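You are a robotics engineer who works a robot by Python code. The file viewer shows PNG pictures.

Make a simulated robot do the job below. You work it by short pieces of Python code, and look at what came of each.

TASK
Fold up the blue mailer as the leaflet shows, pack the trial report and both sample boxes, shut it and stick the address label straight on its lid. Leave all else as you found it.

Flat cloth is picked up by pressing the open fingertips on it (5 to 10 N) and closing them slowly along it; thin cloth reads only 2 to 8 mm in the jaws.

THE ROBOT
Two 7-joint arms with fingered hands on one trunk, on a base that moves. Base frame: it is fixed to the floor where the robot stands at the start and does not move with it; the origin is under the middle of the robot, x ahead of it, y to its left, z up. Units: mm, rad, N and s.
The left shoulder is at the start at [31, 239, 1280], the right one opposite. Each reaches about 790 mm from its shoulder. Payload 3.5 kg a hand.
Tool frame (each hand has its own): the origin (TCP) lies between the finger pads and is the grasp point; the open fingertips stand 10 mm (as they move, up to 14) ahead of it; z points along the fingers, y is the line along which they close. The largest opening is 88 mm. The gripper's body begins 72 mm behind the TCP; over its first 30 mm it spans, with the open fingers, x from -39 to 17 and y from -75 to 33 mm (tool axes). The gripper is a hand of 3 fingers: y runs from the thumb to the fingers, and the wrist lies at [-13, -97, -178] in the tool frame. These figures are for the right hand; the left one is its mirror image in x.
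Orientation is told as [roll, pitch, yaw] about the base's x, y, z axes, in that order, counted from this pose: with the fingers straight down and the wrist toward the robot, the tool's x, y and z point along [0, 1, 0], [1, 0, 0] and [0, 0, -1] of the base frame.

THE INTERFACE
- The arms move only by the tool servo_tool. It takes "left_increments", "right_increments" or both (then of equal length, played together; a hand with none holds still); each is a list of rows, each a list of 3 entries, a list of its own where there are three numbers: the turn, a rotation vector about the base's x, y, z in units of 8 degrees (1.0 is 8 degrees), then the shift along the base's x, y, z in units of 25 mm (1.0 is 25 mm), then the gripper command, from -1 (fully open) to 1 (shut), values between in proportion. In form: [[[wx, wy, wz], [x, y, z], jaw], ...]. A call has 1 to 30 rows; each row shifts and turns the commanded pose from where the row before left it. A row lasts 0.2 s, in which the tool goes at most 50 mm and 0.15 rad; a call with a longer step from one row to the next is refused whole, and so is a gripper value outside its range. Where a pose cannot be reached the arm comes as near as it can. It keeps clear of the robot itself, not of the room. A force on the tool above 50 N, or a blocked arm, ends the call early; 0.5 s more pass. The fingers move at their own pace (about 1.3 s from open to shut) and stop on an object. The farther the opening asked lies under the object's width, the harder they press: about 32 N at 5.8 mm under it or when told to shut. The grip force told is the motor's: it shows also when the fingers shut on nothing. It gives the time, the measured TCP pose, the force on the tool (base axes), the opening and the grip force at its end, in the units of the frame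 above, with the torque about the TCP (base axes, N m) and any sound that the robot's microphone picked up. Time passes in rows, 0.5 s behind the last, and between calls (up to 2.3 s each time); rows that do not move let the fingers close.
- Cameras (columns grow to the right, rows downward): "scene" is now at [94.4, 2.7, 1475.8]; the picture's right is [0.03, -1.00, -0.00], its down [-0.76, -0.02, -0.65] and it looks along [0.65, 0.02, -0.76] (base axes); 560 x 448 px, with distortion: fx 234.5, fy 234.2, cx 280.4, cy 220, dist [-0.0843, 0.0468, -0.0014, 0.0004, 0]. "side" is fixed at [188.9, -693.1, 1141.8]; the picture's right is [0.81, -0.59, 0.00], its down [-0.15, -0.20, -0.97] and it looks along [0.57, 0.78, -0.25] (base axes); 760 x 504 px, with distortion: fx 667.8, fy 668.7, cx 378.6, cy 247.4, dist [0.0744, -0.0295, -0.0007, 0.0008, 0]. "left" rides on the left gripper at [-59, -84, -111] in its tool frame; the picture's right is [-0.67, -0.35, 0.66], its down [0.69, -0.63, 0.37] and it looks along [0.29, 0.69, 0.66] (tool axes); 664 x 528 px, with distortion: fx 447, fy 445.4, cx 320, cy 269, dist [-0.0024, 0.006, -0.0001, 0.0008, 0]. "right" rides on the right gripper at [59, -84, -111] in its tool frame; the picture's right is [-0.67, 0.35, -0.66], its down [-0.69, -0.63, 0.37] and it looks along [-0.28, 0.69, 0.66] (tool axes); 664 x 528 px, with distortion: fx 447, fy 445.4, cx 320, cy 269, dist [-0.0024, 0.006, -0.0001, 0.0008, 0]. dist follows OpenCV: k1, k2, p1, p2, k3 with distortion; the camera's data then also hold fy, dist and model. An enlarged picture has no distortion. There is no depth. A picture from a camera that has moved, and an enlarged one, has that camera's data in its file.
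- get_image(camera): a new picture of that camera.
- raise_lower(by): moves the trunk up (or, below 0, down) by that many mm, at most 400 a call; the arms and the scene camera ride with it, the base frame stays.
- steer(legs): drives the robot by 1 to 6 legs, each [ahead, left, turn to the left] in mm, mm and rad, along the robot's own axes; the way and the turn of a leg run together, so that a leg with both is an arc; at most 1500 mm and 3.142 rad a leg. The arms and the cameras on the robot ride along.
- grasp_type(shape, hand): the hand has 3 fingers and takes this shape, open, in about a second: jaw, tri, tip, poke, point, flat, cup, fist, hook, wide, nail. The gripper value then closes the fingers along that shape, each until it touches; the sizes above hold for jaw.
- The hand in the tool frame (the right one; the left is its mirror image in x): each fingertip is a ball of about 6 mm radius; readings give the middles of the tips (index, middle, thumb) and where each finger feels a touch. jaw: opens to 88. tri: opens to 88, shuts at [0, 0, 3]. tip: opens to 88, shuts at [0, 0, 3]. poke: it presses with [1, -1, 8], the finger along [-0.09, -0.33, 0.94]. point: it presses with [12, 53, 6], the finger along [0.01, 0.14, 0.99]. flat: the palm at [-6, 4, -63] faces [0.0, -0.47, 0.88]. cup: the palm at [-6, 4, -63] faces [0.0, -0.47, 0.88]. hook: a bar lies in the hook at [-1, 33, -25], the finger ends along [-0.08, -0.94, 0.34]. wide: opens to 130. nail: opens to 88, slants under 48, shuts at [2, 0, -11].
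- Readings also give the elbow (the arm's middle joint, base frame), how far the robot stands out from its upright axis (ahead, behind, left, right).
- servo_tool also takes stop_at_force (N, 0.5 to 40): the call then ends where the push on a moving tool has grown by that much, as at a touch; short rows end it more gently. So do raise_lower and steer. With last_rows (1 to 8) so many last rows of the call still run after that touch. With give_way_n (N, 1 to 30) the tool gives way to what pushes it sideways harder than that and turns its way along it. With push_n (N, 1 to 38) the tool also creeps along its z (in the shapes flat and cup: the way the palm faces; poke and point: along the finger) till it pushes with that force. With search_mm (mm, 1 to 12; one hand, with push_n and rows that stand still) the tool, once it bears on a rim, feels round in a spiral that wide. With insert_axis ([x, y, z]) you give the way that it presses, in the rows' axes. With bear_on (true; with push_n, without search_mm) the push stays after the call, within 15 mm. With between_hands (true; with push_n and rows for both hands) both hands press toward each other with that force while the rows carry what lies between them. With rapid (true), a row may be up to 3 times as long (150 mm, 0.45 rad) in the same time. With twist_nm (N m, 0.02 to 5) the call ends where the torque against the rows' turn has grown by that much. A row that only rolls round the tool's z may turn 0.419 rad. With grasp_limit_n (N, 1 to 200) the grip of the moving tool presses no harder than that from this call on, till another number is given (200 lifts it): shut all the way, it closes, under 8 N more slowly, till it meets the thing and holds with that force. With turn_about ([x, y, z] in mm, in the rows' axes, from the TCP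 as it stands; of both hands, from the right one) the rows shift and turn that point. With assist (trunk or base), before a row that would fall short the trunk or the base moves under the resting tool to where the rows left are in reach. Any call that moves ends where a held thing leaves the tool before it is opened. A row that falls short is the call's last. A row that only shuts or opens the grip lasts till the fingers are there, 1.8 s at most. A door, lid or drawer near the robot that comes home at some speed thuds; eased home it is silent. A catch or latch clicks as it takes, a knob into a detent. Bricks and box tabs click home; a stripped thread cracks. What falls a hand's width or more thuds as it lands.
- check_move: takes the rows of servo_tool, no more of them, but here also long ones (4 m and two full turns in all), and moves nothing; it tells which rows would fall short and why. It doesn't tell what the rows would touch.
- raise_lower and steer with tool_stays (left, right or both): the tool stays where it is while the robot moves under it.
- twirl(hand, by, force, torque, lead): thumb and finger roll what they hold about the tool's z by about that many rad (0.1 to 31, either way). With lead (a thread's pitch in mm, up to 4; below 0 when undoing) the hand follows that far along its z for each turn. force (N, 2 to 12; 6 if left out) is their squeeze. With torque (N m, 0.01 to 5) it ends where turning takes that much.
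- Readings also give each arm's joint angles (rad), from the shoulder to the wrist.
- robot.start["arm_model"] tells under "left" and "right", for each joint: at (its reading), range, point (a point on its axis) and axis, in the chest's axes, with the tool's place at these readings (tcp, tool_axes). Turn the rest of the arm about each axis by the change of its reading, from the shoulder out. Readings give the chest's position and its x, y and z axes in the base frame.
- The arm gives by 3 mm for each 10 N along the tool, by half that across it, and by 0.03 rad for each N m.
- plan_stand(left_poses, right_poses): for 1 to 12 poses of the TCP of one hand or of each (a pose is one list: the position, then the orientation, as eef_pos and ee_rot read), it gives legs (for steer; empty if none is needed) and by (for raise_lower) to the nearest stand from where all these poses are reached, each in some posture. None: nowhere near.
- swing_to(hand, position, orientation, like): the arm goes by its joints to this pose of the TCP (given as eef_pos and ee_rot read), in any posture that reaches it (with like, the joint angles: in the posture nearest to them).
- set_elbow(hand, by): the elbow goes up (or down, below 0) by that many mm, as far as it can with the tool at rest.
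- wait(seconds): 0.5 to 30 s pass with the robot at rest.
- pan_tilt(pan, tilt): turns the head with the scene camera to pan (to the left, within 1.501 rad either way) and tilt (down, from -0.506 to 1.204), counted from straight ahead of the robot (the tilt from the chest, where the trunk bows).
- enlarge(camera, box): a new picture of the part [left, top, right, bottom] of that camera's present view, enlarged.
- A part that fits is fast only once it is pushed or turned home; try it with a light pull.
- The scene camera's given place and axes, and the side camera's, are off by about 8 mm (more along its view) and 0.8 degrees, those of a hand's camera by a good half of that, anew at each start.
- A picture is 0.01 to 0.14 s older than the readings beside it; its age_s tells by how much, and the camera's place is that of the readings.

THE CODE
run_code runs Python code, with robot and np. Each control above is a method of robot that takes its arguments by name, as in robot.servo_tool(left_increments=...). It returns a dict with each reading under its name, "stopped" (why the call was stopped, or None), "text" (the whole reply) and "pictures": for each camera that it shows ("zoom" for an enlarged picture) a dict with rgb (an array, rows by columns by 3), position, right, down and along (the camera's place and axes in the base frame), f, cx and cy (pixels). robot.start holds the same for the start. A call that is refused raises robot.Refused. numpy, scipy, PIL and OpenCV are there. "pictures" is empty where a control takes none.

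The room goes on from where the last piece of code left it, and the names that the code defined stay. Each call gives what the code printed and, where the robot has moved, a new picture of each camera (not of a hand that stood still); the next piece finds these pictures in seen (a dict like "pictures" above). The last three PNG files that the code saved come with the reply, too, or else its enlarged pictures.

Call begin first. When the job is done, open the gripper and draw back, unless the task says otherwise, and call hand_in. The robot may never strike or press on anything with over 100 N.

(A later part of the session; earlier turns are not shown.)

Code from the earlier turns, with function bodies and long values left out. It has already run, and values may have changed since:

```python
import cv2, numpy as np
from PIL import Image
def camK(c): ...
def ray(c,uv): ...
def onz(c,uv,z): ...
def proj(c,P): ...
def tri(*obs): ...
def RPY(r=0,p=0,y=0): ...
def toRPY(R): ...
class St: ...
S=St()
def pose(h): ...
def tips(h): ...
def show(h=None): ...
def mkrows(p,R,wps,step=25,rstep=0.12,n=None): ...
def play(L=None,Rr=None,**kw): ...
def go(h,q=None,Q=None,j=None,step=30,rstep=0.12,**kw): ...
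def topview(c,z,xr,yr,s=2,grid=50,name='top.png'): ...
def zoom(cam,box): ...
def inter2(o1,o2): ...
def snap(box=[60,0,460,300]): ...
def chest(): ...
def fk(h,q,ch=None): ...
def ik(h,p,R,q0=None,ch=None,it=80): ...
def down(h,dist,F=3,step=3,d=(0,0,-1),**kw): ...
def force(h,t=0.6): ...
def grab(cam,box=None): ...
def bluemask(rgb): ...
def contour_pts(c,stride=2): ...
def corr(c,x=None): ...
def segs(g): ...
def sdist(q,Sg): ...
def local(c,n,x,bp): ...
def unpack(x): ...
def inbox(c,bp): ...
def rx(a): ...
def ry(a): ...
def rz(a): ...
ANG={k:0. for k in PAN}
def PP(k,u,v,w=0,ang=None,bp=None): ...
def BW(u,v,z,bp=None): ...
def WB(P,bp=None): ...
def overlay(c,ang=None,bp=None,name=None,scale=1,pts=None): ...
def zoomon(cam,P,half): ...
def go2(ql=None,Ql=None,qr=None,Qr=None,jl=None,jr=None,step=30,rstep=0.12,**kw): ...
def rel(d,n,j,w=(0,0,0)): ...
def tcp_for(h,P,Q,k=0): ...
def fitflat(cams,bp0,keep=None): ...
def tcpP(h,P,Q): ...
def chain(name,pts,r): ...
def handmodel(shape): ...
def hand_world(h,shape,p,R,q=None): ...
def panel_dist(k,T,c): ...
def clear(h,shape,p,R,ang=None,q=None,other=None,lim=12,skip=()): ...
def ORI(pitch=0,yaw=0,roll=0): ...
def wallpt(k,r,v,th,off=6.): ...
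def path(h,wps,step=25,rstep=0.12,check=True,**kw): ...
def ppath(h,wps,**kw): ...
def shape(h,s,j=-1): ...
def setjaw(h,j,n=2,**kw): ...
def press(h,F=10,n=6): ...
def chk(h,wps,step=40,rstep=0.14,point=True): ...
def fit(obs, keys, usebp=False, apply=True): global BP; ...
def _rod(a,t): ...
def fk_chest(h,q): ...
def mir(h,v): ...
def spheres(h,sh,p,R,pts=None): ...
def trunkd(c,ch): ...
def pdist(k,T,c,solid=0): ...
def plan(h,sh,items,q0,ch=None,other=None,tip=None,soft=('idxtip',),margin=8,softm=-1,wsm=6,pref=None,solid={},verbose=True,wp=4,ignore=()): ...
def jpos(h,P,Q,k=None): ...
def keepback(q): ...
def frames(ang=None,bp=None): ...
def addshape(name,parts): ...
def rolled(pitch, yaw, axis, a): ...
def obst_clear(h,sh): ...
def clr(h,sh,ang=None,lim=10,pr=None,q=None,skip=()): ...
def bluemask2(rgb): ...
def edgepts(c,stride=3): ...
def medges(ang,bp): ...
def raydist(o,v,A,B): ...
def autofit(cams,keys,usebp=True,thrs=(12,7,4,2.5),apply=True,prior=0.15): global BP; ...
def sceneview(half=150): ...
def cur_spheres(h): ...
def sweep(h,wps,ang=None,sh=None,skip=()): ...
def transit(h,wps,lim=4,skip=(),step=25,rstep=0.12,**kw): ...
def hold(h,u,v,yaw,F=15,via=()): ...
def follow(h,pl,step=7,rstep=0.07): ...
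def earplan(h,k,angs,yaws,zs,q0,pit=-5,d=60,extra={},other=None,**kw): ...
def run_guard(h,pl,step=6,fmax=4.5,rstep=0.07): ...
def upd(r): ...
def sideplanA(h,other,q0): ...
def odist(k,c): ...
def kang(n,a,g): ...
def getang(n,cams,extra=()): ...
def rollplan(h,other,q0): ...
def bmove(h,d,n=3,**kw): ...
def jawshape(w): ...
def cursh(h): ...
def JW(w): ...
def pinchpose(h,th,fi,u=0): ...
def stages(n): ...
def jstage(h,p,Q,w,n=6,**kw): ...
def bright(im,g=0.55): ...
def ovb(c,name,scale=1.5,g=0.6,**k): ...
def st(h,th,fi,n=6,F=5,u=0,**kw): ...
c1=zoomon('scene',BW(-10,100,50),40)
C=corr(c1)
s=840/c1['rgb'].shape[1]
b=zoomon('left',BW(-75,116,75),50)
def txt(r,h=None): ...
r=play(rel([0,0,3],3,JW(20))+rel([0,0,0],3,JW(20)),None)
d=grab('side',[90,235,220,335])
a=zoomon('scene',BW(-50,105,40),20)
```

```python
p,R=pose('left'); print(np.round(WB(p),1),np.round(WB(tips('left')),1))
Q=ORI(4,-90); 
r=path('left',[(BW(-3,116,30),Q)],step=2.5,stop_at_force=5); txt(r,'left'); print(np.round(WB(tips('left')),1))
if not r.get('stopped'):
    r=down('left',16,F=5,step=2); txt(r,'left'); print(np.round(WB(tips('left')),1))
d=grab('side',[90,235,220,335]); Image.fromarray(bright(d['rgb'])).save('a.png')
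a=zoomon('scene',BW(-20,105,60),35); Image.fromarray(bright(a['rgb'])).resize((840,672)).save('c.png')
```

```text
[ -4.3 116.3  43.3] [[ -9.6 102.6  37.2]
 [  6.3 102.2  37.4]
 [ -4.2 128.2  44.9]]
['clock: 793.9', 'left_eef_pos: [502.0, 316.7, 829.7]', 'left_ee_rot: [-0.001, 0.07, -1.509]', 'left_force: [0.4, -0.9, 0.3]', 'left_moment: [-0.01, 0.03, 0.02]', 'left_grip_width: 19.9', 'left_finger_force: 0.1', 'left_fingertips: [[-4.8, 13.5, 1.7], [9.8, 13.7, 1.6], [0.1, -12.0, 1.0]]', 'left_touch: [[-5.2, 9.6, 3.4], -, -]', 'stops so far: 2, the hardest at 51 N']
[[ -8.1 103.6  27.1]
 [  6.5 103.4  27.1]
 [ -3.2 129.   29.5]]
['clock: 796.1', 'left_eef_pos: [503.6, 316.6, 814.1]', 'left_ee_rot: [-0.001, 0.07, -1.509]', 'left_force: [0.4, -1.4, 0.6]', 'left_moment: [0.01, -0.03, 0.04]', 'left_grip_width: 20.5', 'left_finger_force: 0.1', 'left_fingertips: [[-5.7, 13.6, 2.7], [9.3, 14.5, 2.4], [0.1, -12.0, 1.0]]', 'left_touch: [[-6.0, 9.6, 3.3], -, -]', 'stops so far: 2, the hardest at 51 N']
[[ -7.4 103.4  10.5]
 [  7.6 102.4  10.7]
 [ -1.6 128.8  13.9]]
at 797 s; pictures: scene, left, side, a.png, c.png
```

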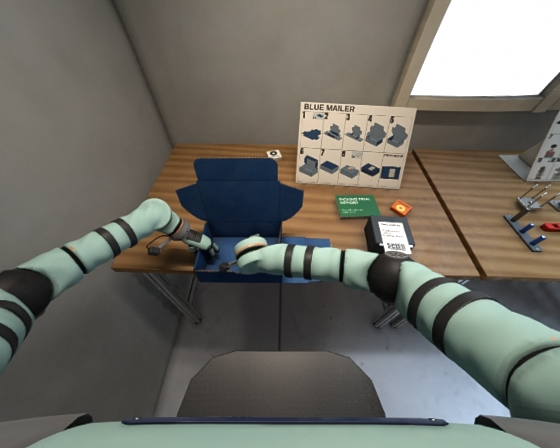

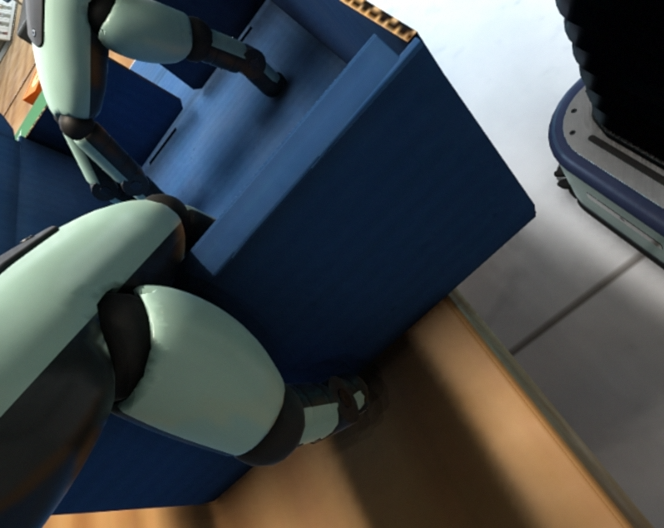

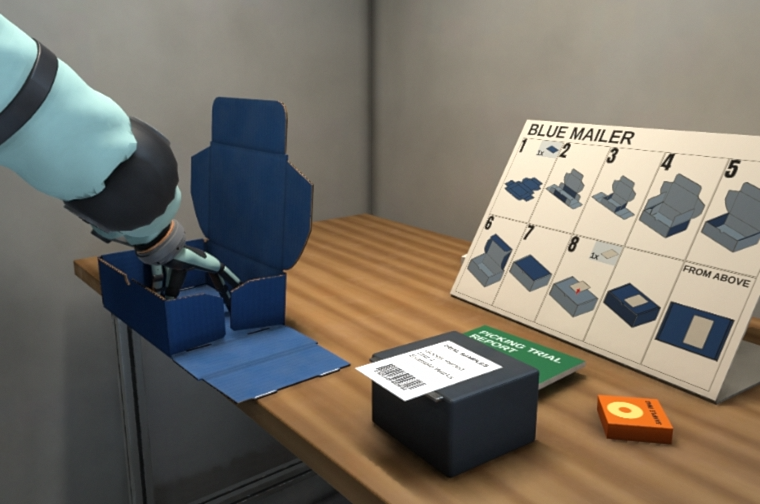

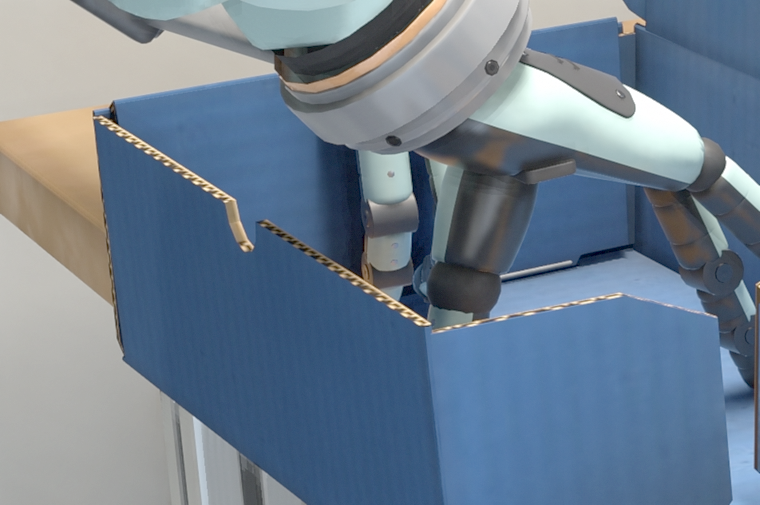

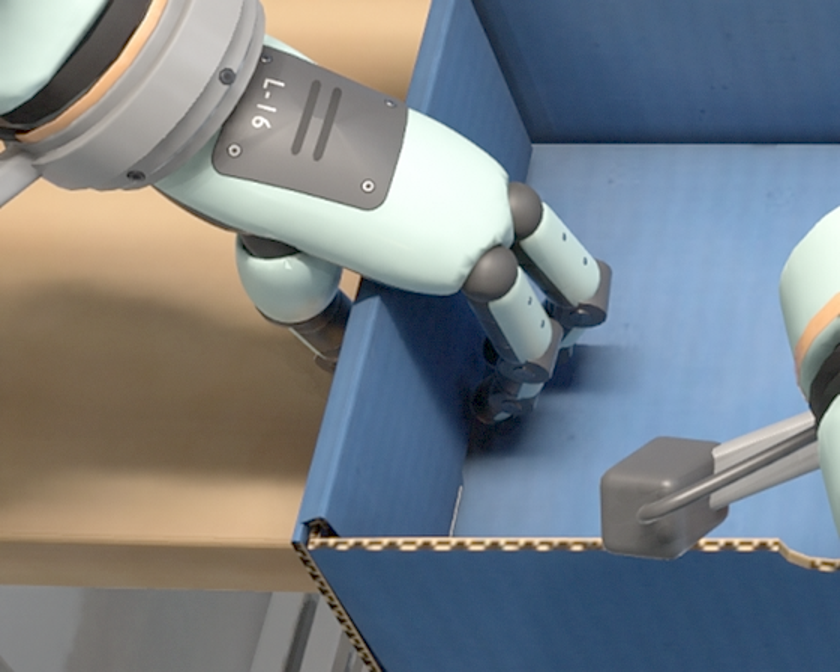

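```python
r=path('left',[(BW(-3,116,19),ORI(10,-90))],step=2.5,rstep=0.03,stop_at_force=8); txt(r,'left')
r=play(rel([0,0,0],5,JW(4)),None,grasp_limit_n=12); txt(r,'left'); print(np.round(WB(tips('left')),1))
d=grab('side',[90,235,220,335]); Image.fromarray(bright(d['rgb'])).save('a.png')
a=zoomon('scene',BW(-20,105,60),35); Image.fromarray(bright(a['rgb'])).resize((840,672)).save('c.png')
```

```text
['clock: 800.3', 'left_eef_pos: [503.0, 315.8, 818.1]', 'left_ee_rot: [0.002, 0.175, -1.506]', 'left_force: [-0.6, -0.3, -1.0]', 'left_moment: [-0.01, -0.01, -0.03]', 'left_grip_width: 19.7', 'left_finger_force: 0.1', 'left_fingertips: [[-5.6, 13.8, 3.0], [9.3, 14.5, 2.4], [0.1, -12.0, 1.0]]', 'left_touch: [[-5.5, 9.1, 4.4], -, -]', 'stops so far: 2, the hardest at 51 N']
['clock: 802.0', 'left_eef_pos: [501.7, 316.6, 817.5]', 'left_ee_rot: [0.002, 0.173, -1.506]', 'left_force: [-0.5, 1.5, -0.6]', 'left_mean force: [-0.05, 0.61, 0.31]', 'left_moment: [-0.05, -0.04, 0.02]', 'left_grip_width: 11.1', 'left_finger_force: 12.6', 'left_fingertips: [[-5.2, 11.0, 1.7], [8.5, 10.9, 1.8], [0.6, -7.4, 1.8]]', 'left_touch: [[-4.7, 7.2, 3.1], [9.2, 6.9, 2.7], [0.3, -3.1, 1.8]]', 'stops so far: 2, the hardest at 51 N']
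[[ -8.8 106.3  13.9]
 [  4.9 106.4  13.9]
 [ -3.  124.5  17. ]]
at 803 s; pictures: scene, left, side, a.png, c.png
```

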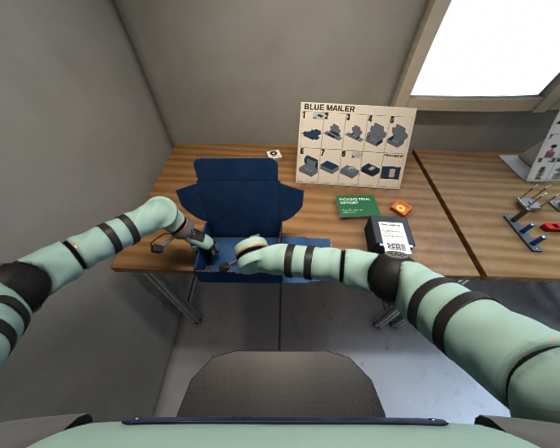

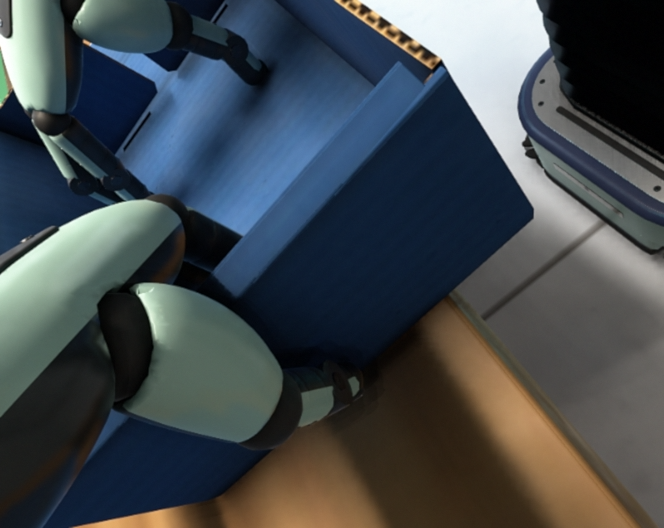

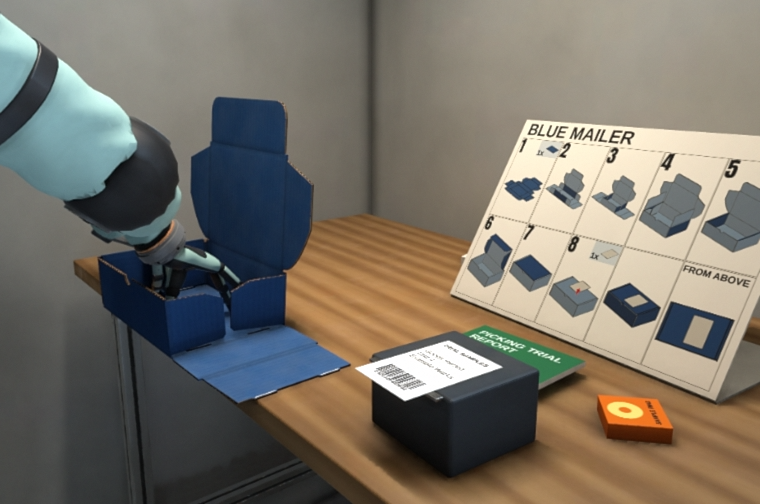

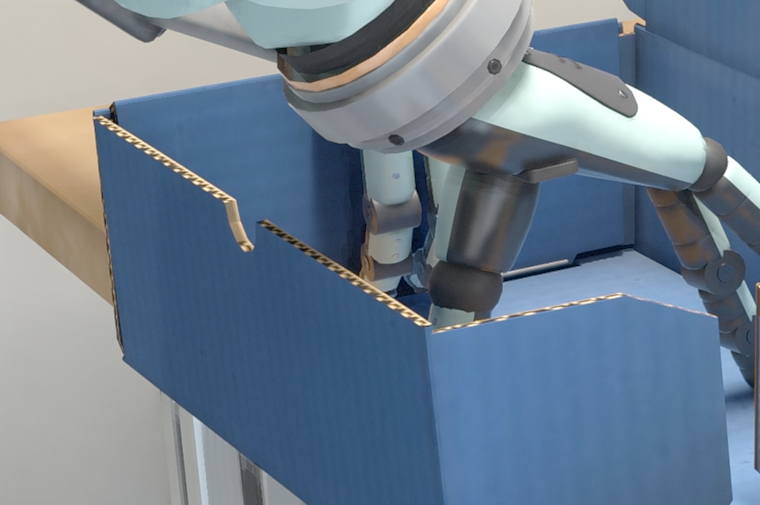

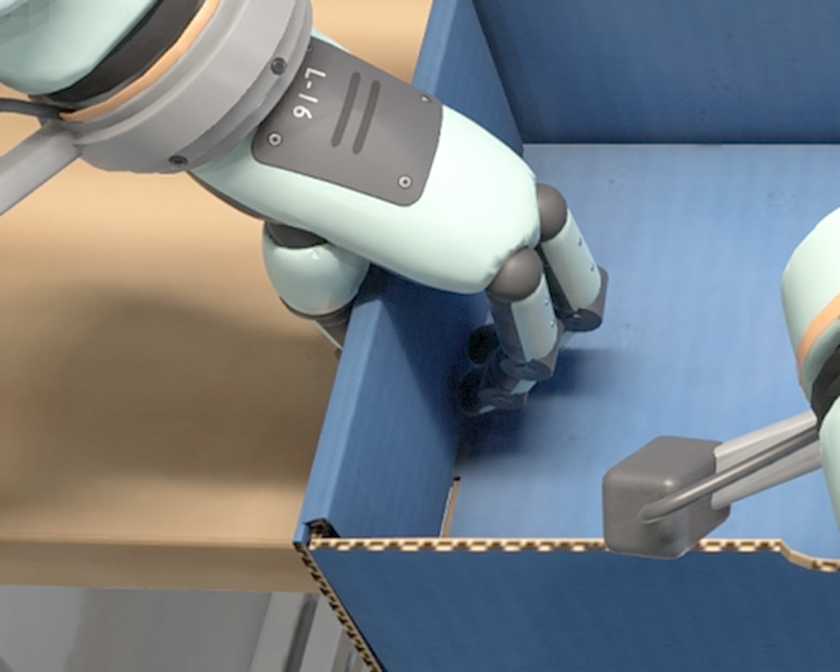

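```python
r=play(rel([0,0,0],3,JW(4)),None,grasp_limit_n=4)
r=path('left',[(BW(-3,116.3,19),ORI(-16,-90))],step=2.5,rstep=0.04,stop_at_force=5); txt(r,'left'); print(np.round(WB(tips('left')),1))
d=grab('side',[90,235,220,335]); Image.fromarray(bright(d['rgb'])).save('a.png')
a=zoomon('scene',BW(-20,105,60),35); Image.fromarray(bright(a['rgb'])).resize((840,672)).save('c.png')
```

```text
['clock: 808.9', 'left_eef_pos: [502.7, 314.7, 819.2]', 'left_ee_rot: [-0.003, -0.265, -1.505]', 'left_force: [-1.2, -3.0, 2.4]', 'left_moment: [0.55, -0.01, 0.05]', 'left_grip_width: 7.6', 'left_finger_force: 3.6', 'left_fingertips: [[-5.1, 11.7, 3.3], [10.4, 11.2, 2.7], [0.2, -10.9, 3.0]]', 'left_touch: [[-7.9, 19.8, -55.4], [10.0, 7.5, 1.8], [-0.2, -5.7, 3.8]]', 'stops so far: 2, the hardest at 51 N']
[[ -7.8 102.7  19.1]
 [  7.7 103.4  19.5]
 [ -2.6 124.6  13.4]]
at 810 s; pictures: scene, left, side, a.png, c.png
```

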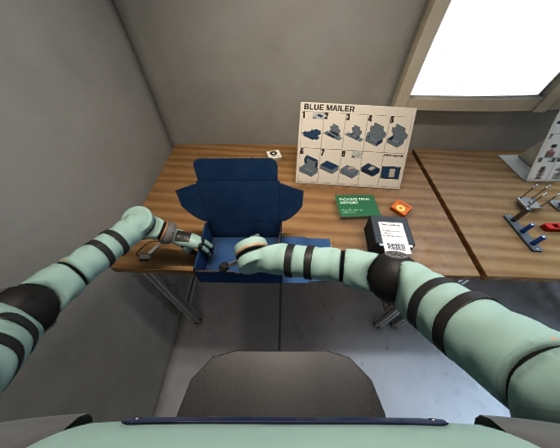

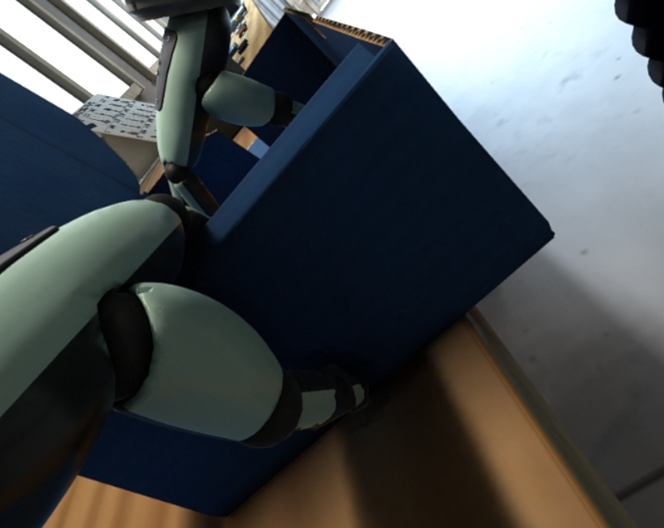

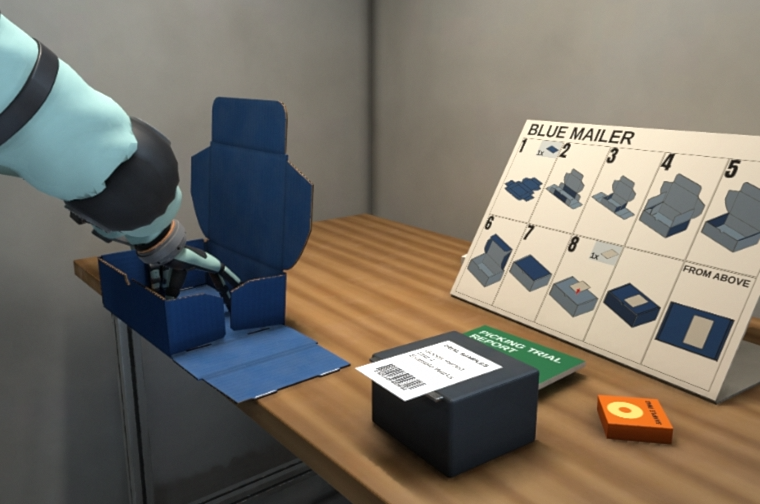

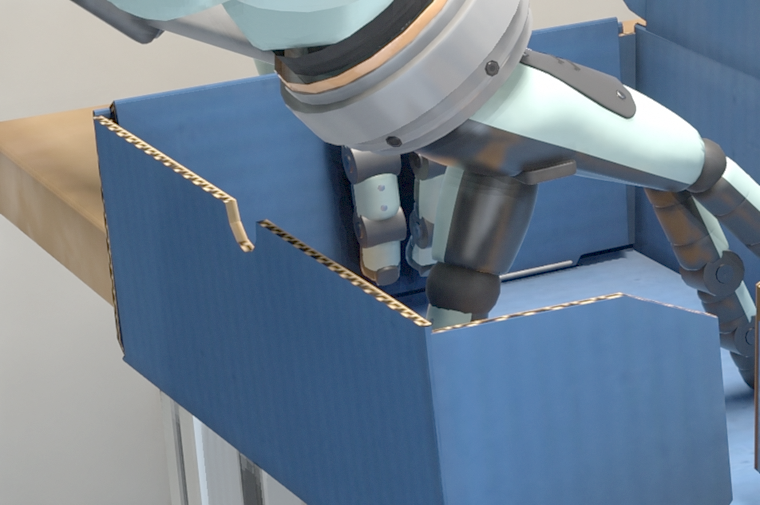

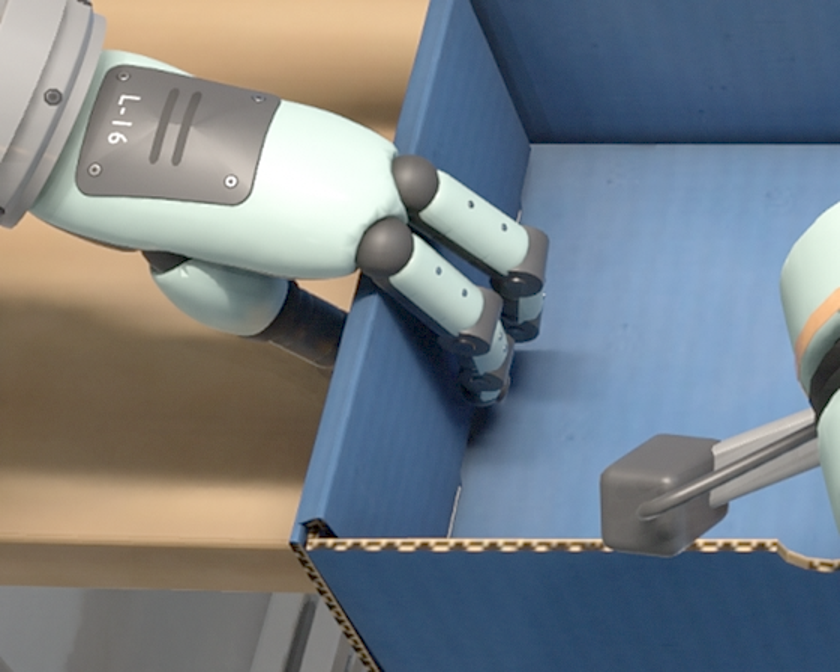

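```python
r=path('left',[(BW(-3,116.3,19),ORI(-11,-90))],step=2.5,rstep=0.04,stop_at_force=8)
r=play(rel([0,0,0],4,JW(2)),None,grasp_limit_n=12); txt(r,'left')
r=play(rel([0,0,-9],6,S.jaw['left'])+rel([0,0,0],2,S.jaw['left']),None,stop_at_force=20); txt(r,'left'); print(np.round(WB(tips('left')),1))
d=grab('side',[90,235,220,335]); Image.fromarray(bright(d['rgb'])).save('a.png')
a=zoomon('scene',BW(-20,105,60),35); Image.fromarray(bright(a['rgb'])).resize((840,672)).save('c.png')
```

```text
['clock: 813.7', 'left_eef_pos: [503.6, 316.5, 819.6]', 'left_ee_rot: [0.003, -0.205, -1.502]', 'left_force: [1.8, -0.7, -0.3]', 'left_mean force: [1.39, -1.91, 0.3]', 'left_moment: [0.15, 0.02, 0.03]', 'left_grip_width: 7.1', 'left_finger_force: 12.4', 'left_fingertips: [[-5.5, 11.2, 3.6], [9.1, 11.2, 2.5], [-2.0, -6.2, 1.8]]', 'left_touch: [[-6.0, 6.6, 1.9], [8.6, 7.7, 3.8], [-1.3, -2.5, 2.8]]', 'stops so far: 2, the hardest at 51 N']
['clock: 815.7', 'left_eef_pos: [502.7, 317.1, 816.8]', 'left_ee_rot: [0.006, -0.202, -1.502]', 'left_force: [-0.5, -0.3, 17.0]', 'left_mean force: [-0.47, -0.02, 17.41]', 'left_moment: [0.28, 0.07, 0.02]', 'left_grip_width: 8.7', 'left_finger_force: 11.6', 'left_fingertips: [[-4.7, 9.5, 3.2], [9.1, 11.2, 2.5], [-1.0, -6.2, 2.2]]', 'left_touch: [[-4.7, 7.0, 2.6], [8.8, 6.4, 2.3], [-0.6, -2.6, 2.4]]', 'stops so far: 2, the hardest at 51 N']
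[[ -7.2 107.3  15.5]
 [  6.6 105.9  16.7]
 [ -3.6 122.9  13.4]]
at 817 s; pictures: scene, left, side, a.png, c.png
```

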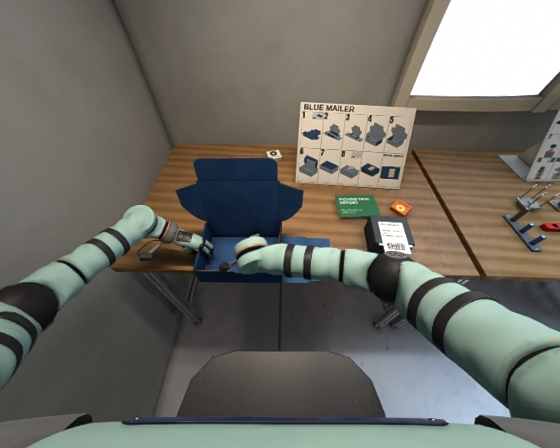

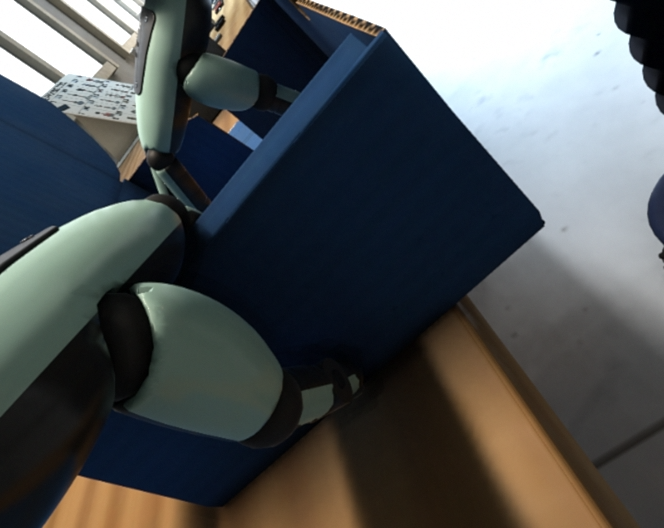

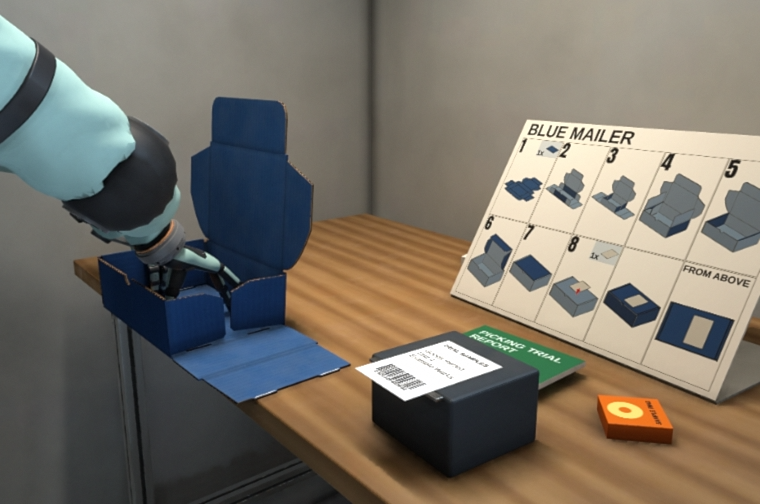

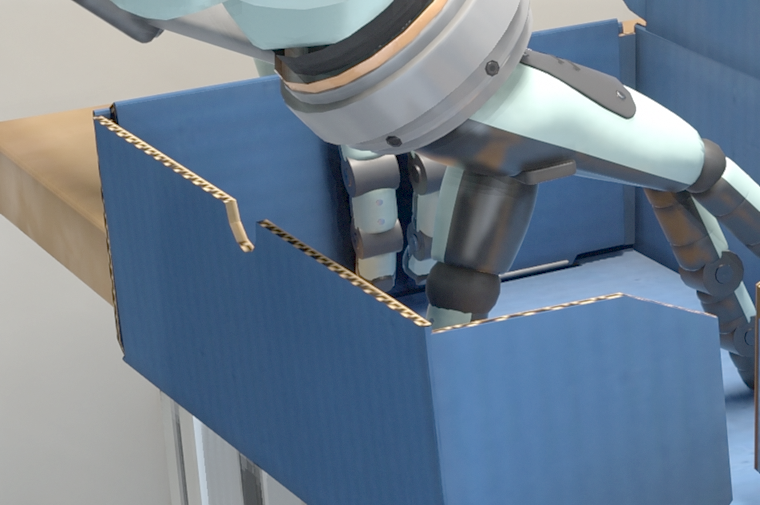

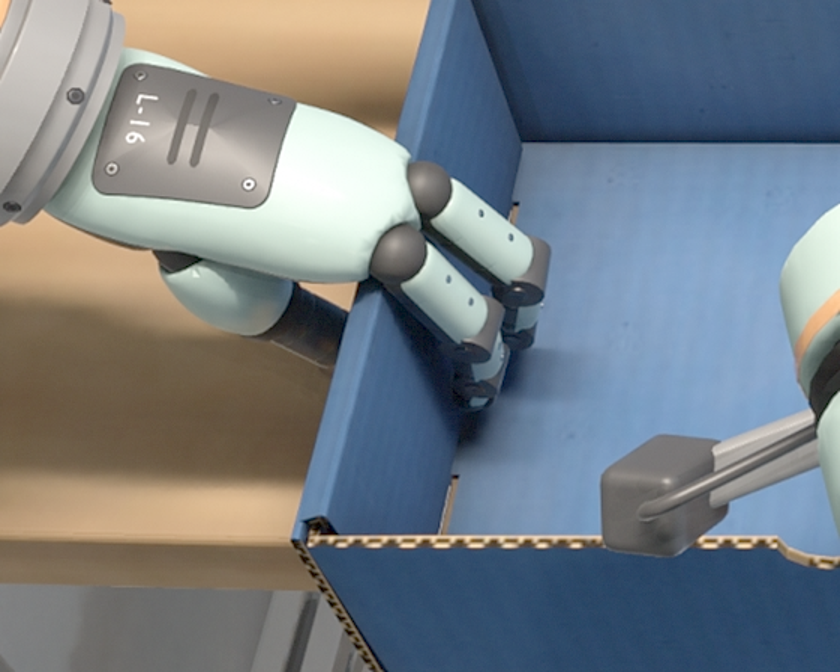

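```python
r=play(rel([0,0,0],4,JW(2)),None,grasp_limit_n=4); txt(r,'left')
r=play(rel([0,0,-6],6,S.jaw['left'])+rel([0,0,0],2,S.jaw['left']),None,stop_at_force=15); txt(r,'left'); print(np.round(WB(tips('left')),1))
d=grab('side',[90,235,220,335]); Image.fromarray(bright(d['rgb'])).save('a.png')
a=zoomon('scene',BW(-20,105,60),35); Image.fromarray(bright(a['rgb'])).resize((840,672)).save('c.png')
```

```text
['clock: 819.9', 'left_eef_pos: [502.0, 316.1, 816.2]', 'left_ee_rot: [0.004, -0.206, -1.502]', 'left_force: [-0.2, -0.2, 15.0]', 'left_mean force: [0.18, -0.95, 15.43]', 'left_moment: [0.1, 0.09, 0.03]', 'left_grip_width: 7.7', 'left_finger_force: 3.9', 'left_fingertips: [[-4.6, 10.6, 2.9], [9.1, 11.2, 2.5], [0.4, -8.5, 1.6]]', 'left_touch: [[-9.3, 19.0, -58.7], [9.9, 5.8, 2.7], [0.6, -3.3, 2.9]]', 'stops so far: 2, the hardest at 51 N']
  !! heard: click, click
['clock: 822.1', 'left_eef_pos: [502.8, 316.8, 813.7]', 'left_ee_rot: [0.006, -0.207, -1.502]', 'left_force: [-0.3, 0.7, 23.1]', 'left_mean force: [-0.28, -0.11, 23.53]', 'left_moment: [0.15, 0.11, 0.05]', 'left_grip_width: 7.6', 'left_finger_force: 4.0', 'left_fingertips: [[-4.6, 10.6, 2.9], [9.1, 11.2, 2.5], [0.6, -8.1, 3.3]]', 'left_touch: [[-9.4, 19.1, -60.0], [10.1, 5.3, 0.9], [0.3, -4.0, 3.4]]', 'heard: click, click', 'stops so far: 2, the hardest at 51 N']
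[[ -7.  106.   13. ]
 [  6.7 105.6  13.6]
 [ -1.9 124.2   8.8]]
at 823 s; pictures: scene, left, side, a.png, c.png
```

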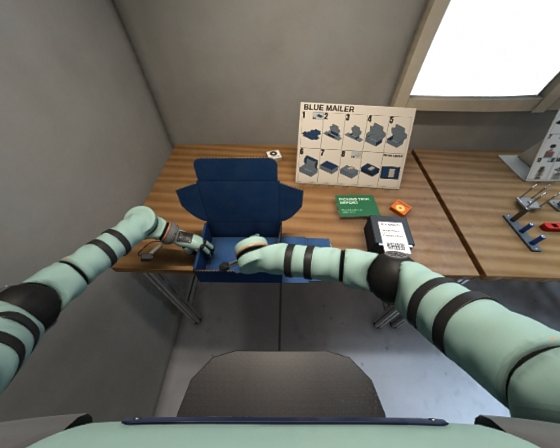

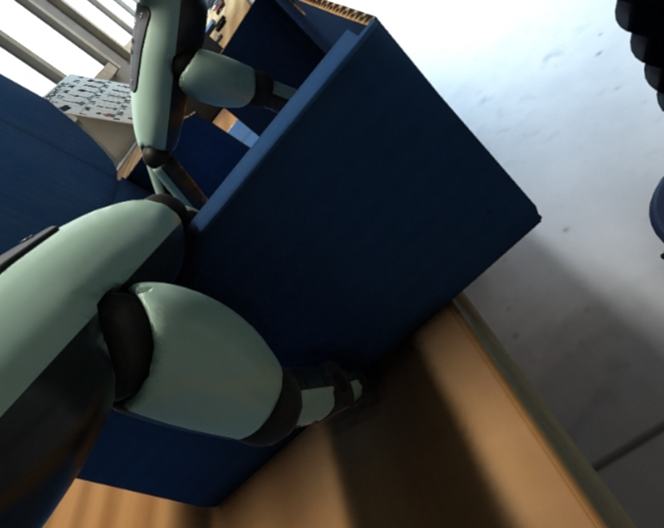

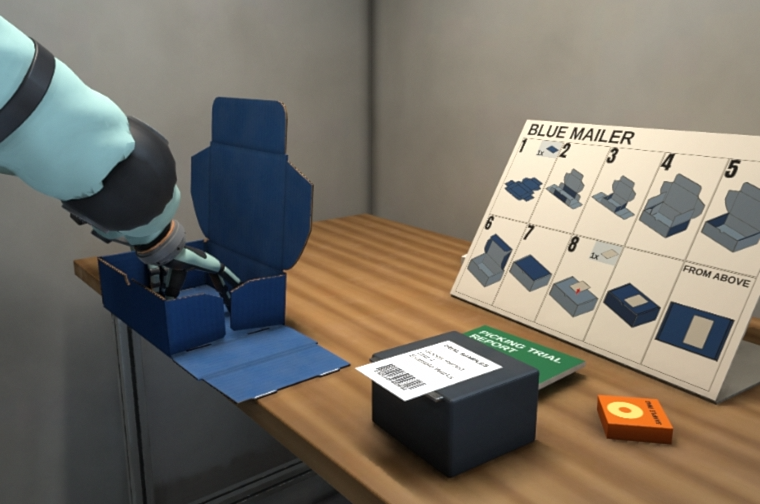

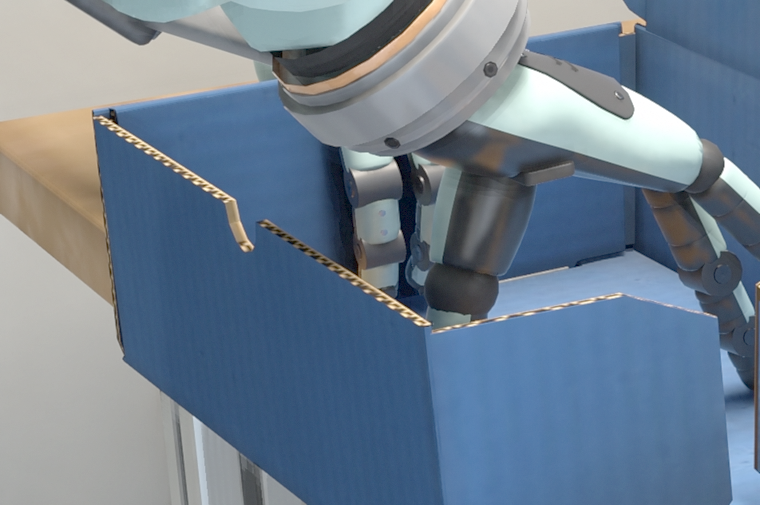

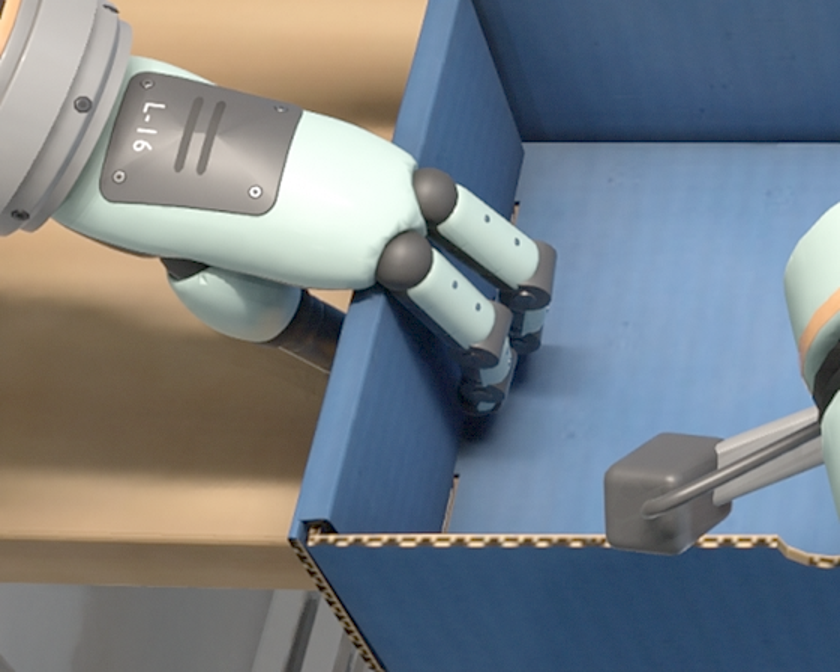

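```python
r=play(rel([0,0,0],2,JW(30))+rel([0,0,10],4,JW(30)),None,grasp_limit_n=200); txt(r,'left')
r=path('left',[(BW(-3,116.3,60),ORI(-5,-90)),(BW(-3,116.3,115),ORI(-5,-90))],step=12,stop_at_force=5); txt(r,'left')
ANG.update(SL=90,KL=90,IL=90,eFL=90,eBL=90)
c1=sceneview(); c2=grab('right'); c4=grab('left'); b=grab('side',[60,190,400,440])
cams=[c1,c2,c4,b]
autofit(cams,['F','B','eFR','eBR','lid','SL','SR'],usebp=True)
ovb(b,'b.png'); ovb(c1,'a.png',2); ovb(c4,'c.png',1)
```

```text
['clock: 828.8', 'left_eef_pos: [502.8, 316.6, 814.9]', 'left_ee_rot: [0.004, -0.205, -1.508]', 'left_force: [-0.4, -2.0, 2.8]', 'left_moment: [0.12, 0.01, -0.02]', 'left_grip_width: 29.7', 'left_finger_force: 0.1', 'left_fingertips: [[-5.2, 21.4, 2.8], [10.3, 21.5, 2.4], [0.1, -22.3, 3.6]]', 'left_touch: [[-8.1, 19.4, -59.1], -, [-3.1, -24.5, 10.2]]', 'stops so far: 2, the hardest at 51 N']
['clock: 833.4', 'left_eef_pos: [501.3, 316.1, 915.4]', 'left_ee_rot: [-0.002, -0.087, -1.505]', 'left_force: [0.5, -0.2, -0.5]', 'left_moment: [0.03, 0.02, 0.01]', 'left_grip_width: 27.0', 'left_finger_force: 0.0', 'left_fingertips: [[-5.5, 19.9, 4.8], [10.3, 21.5, 2.4], [0.2, -20.8, 2.4]]', 'stops so far: 2, the hardest at 51 N']
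autofit {'F': (89.8, 0.2), 'B': (86.3, 0.3), 'eFR': (98.4, 1.3), 'eBR': (101.0, 1.7), 'lid': (-1.1, 0.5), 'SL': (90.8, 0.4), 'SR': (0.1, 0.1)} [512.06 199.72   3.6 ] [(215, 242), (376, 577), (265, 388), (624, 647)] rms 0.78
at 834 s; pictures: scene, left, side, b.png, a.png, c.png
```

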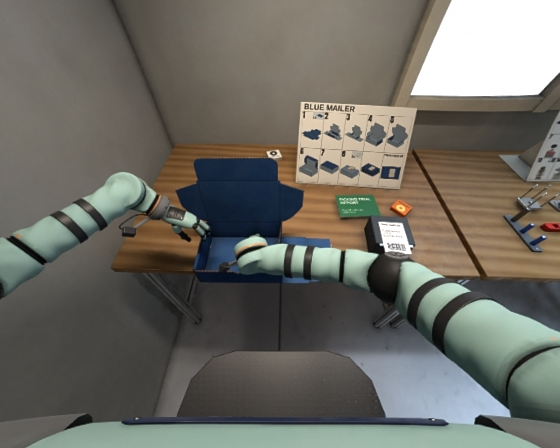

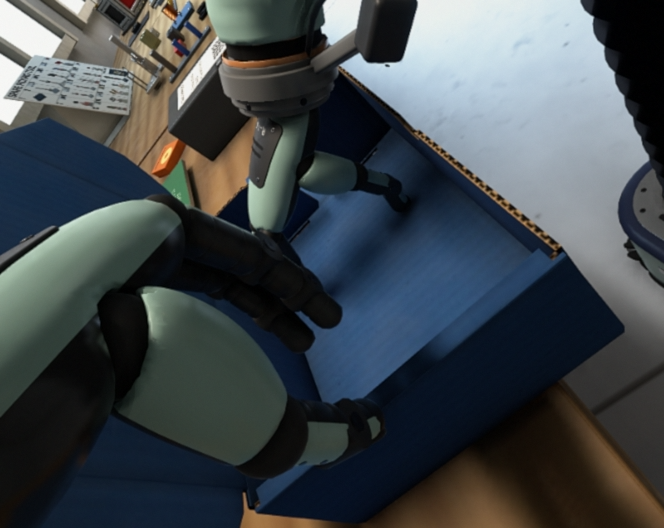

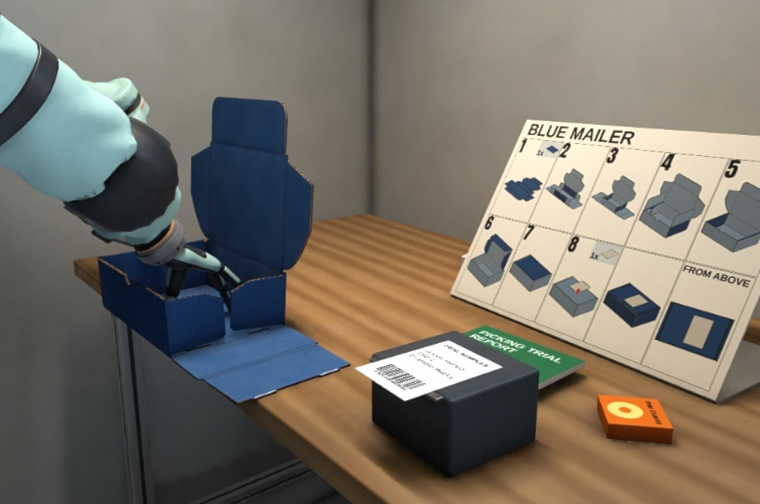

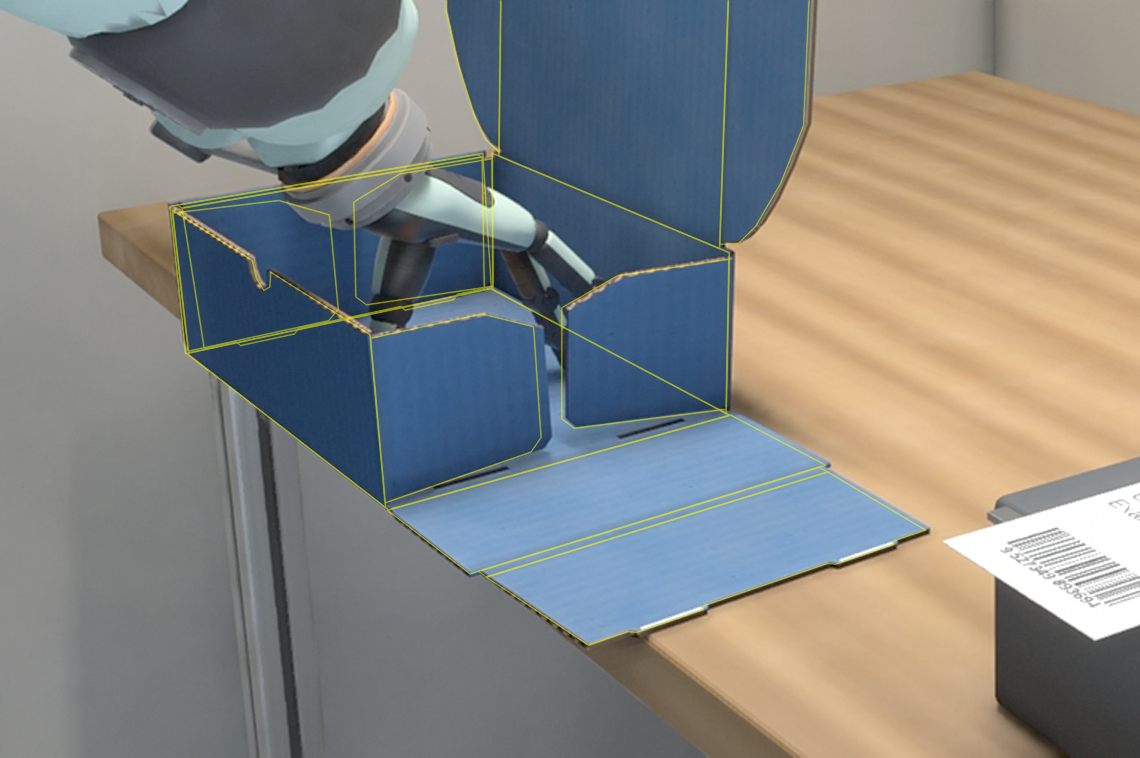

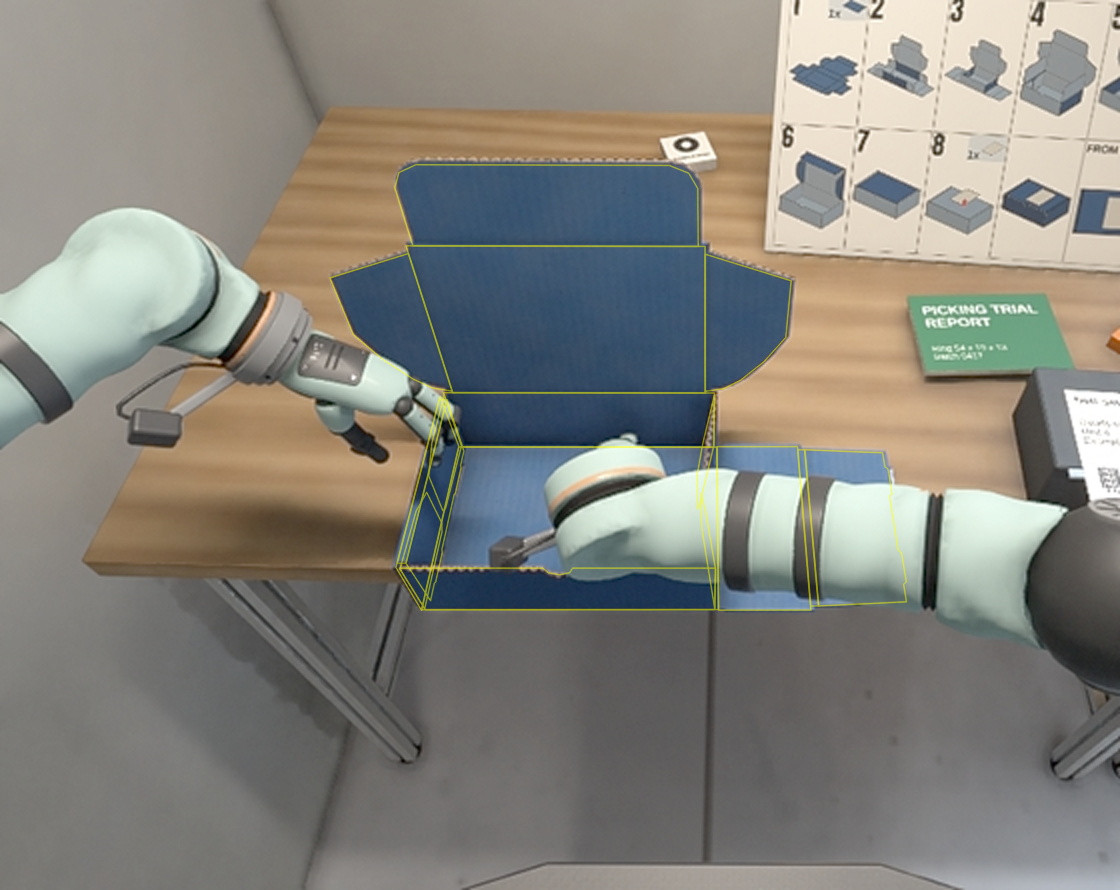

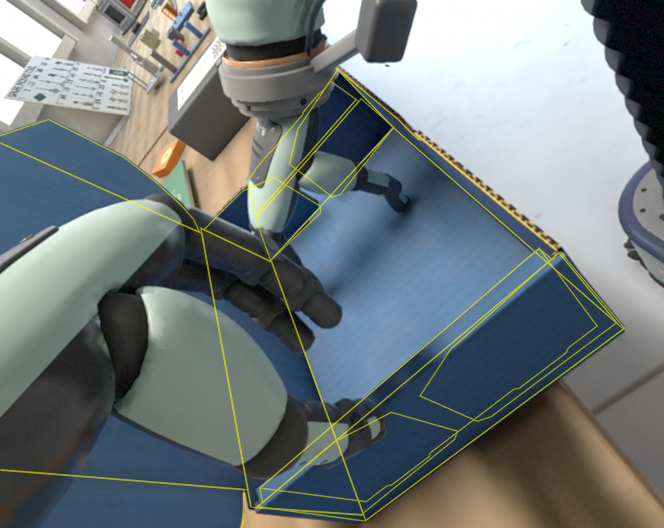

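```python
r=bmove('right',[0,0,14],3); 
Q=ORI(0,55)
p,R=pose('right')
wps=[(BW(0,-55,60),R),(BW(0,-60,70),ORI(0,30)),(BW(10,-72,70),Q)]
setjaw('right',0.9,2)
print(sweep('right',wps))
transit('right',wps)
p,R=pose('left')
path('left',[(BW(-3,110,135),ORI(-3,-70))])
setjaw('left',-1,2)
hold('left',0,45,-4,F=15,via=[(BW(-5,80,135),ORI(0,-35))]); show()
```

```text
{'floor': (17, 'midtip', 0, 0.25), 'F': (41, 'thenar', 0, 0.25), 'B': (47, 'mid', 0, 0.25), 'lid': (44, 'palm', 2, 1.0), 'eFR': (21, 'thumbtip', 2, 1.0), 'eBR': (16, 'thumbtip', 2, 1.0), 'SR': (66, 'midtip', 0, 0.25), 'DR': (61, 'palm', 2, 1.0), 'table': (20, 'midtip', 0, 0.25), 'other': (89, 'cam', 0, 0.25), 'T': (77, 'flange', 2, 1.0)}
min clearance [('eBR', (16, 'thumbtip', 2, 1.0)), ('floor', (17, 'midtip', 0, 0.25))]
min clearance [('floor', (7, 'idxtip', 2, 1.0)), ('table', (10, 'idxtip', 2, 1.0))]
STOPPED stopped in row 6 (left hand): the force on the tool changed by as much as was asked; the commanded pose now lies on the row's line, as far along as the tool got
press [510.6, 246.6, 811.6] [-3.0, 1.9, 16.8] [None, [7.7, 52.0, 9.6], [-0.3, -50.7, 6.3]]
left pos [510.6, 246.6, 811.6] rot [ 0.1 -1.5 -0.6] F [-3.0, 1.9, 16.8] w 87.6 ff 0.1 jaw
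right pos [525.3, 128.6, 871.0] rot [-0.1  0.3 58.7] F [0.0, 0.3, 0.6] w 5.7 ff 0.1 jaw
at 858 s; pictures: scene, right, left, side
```

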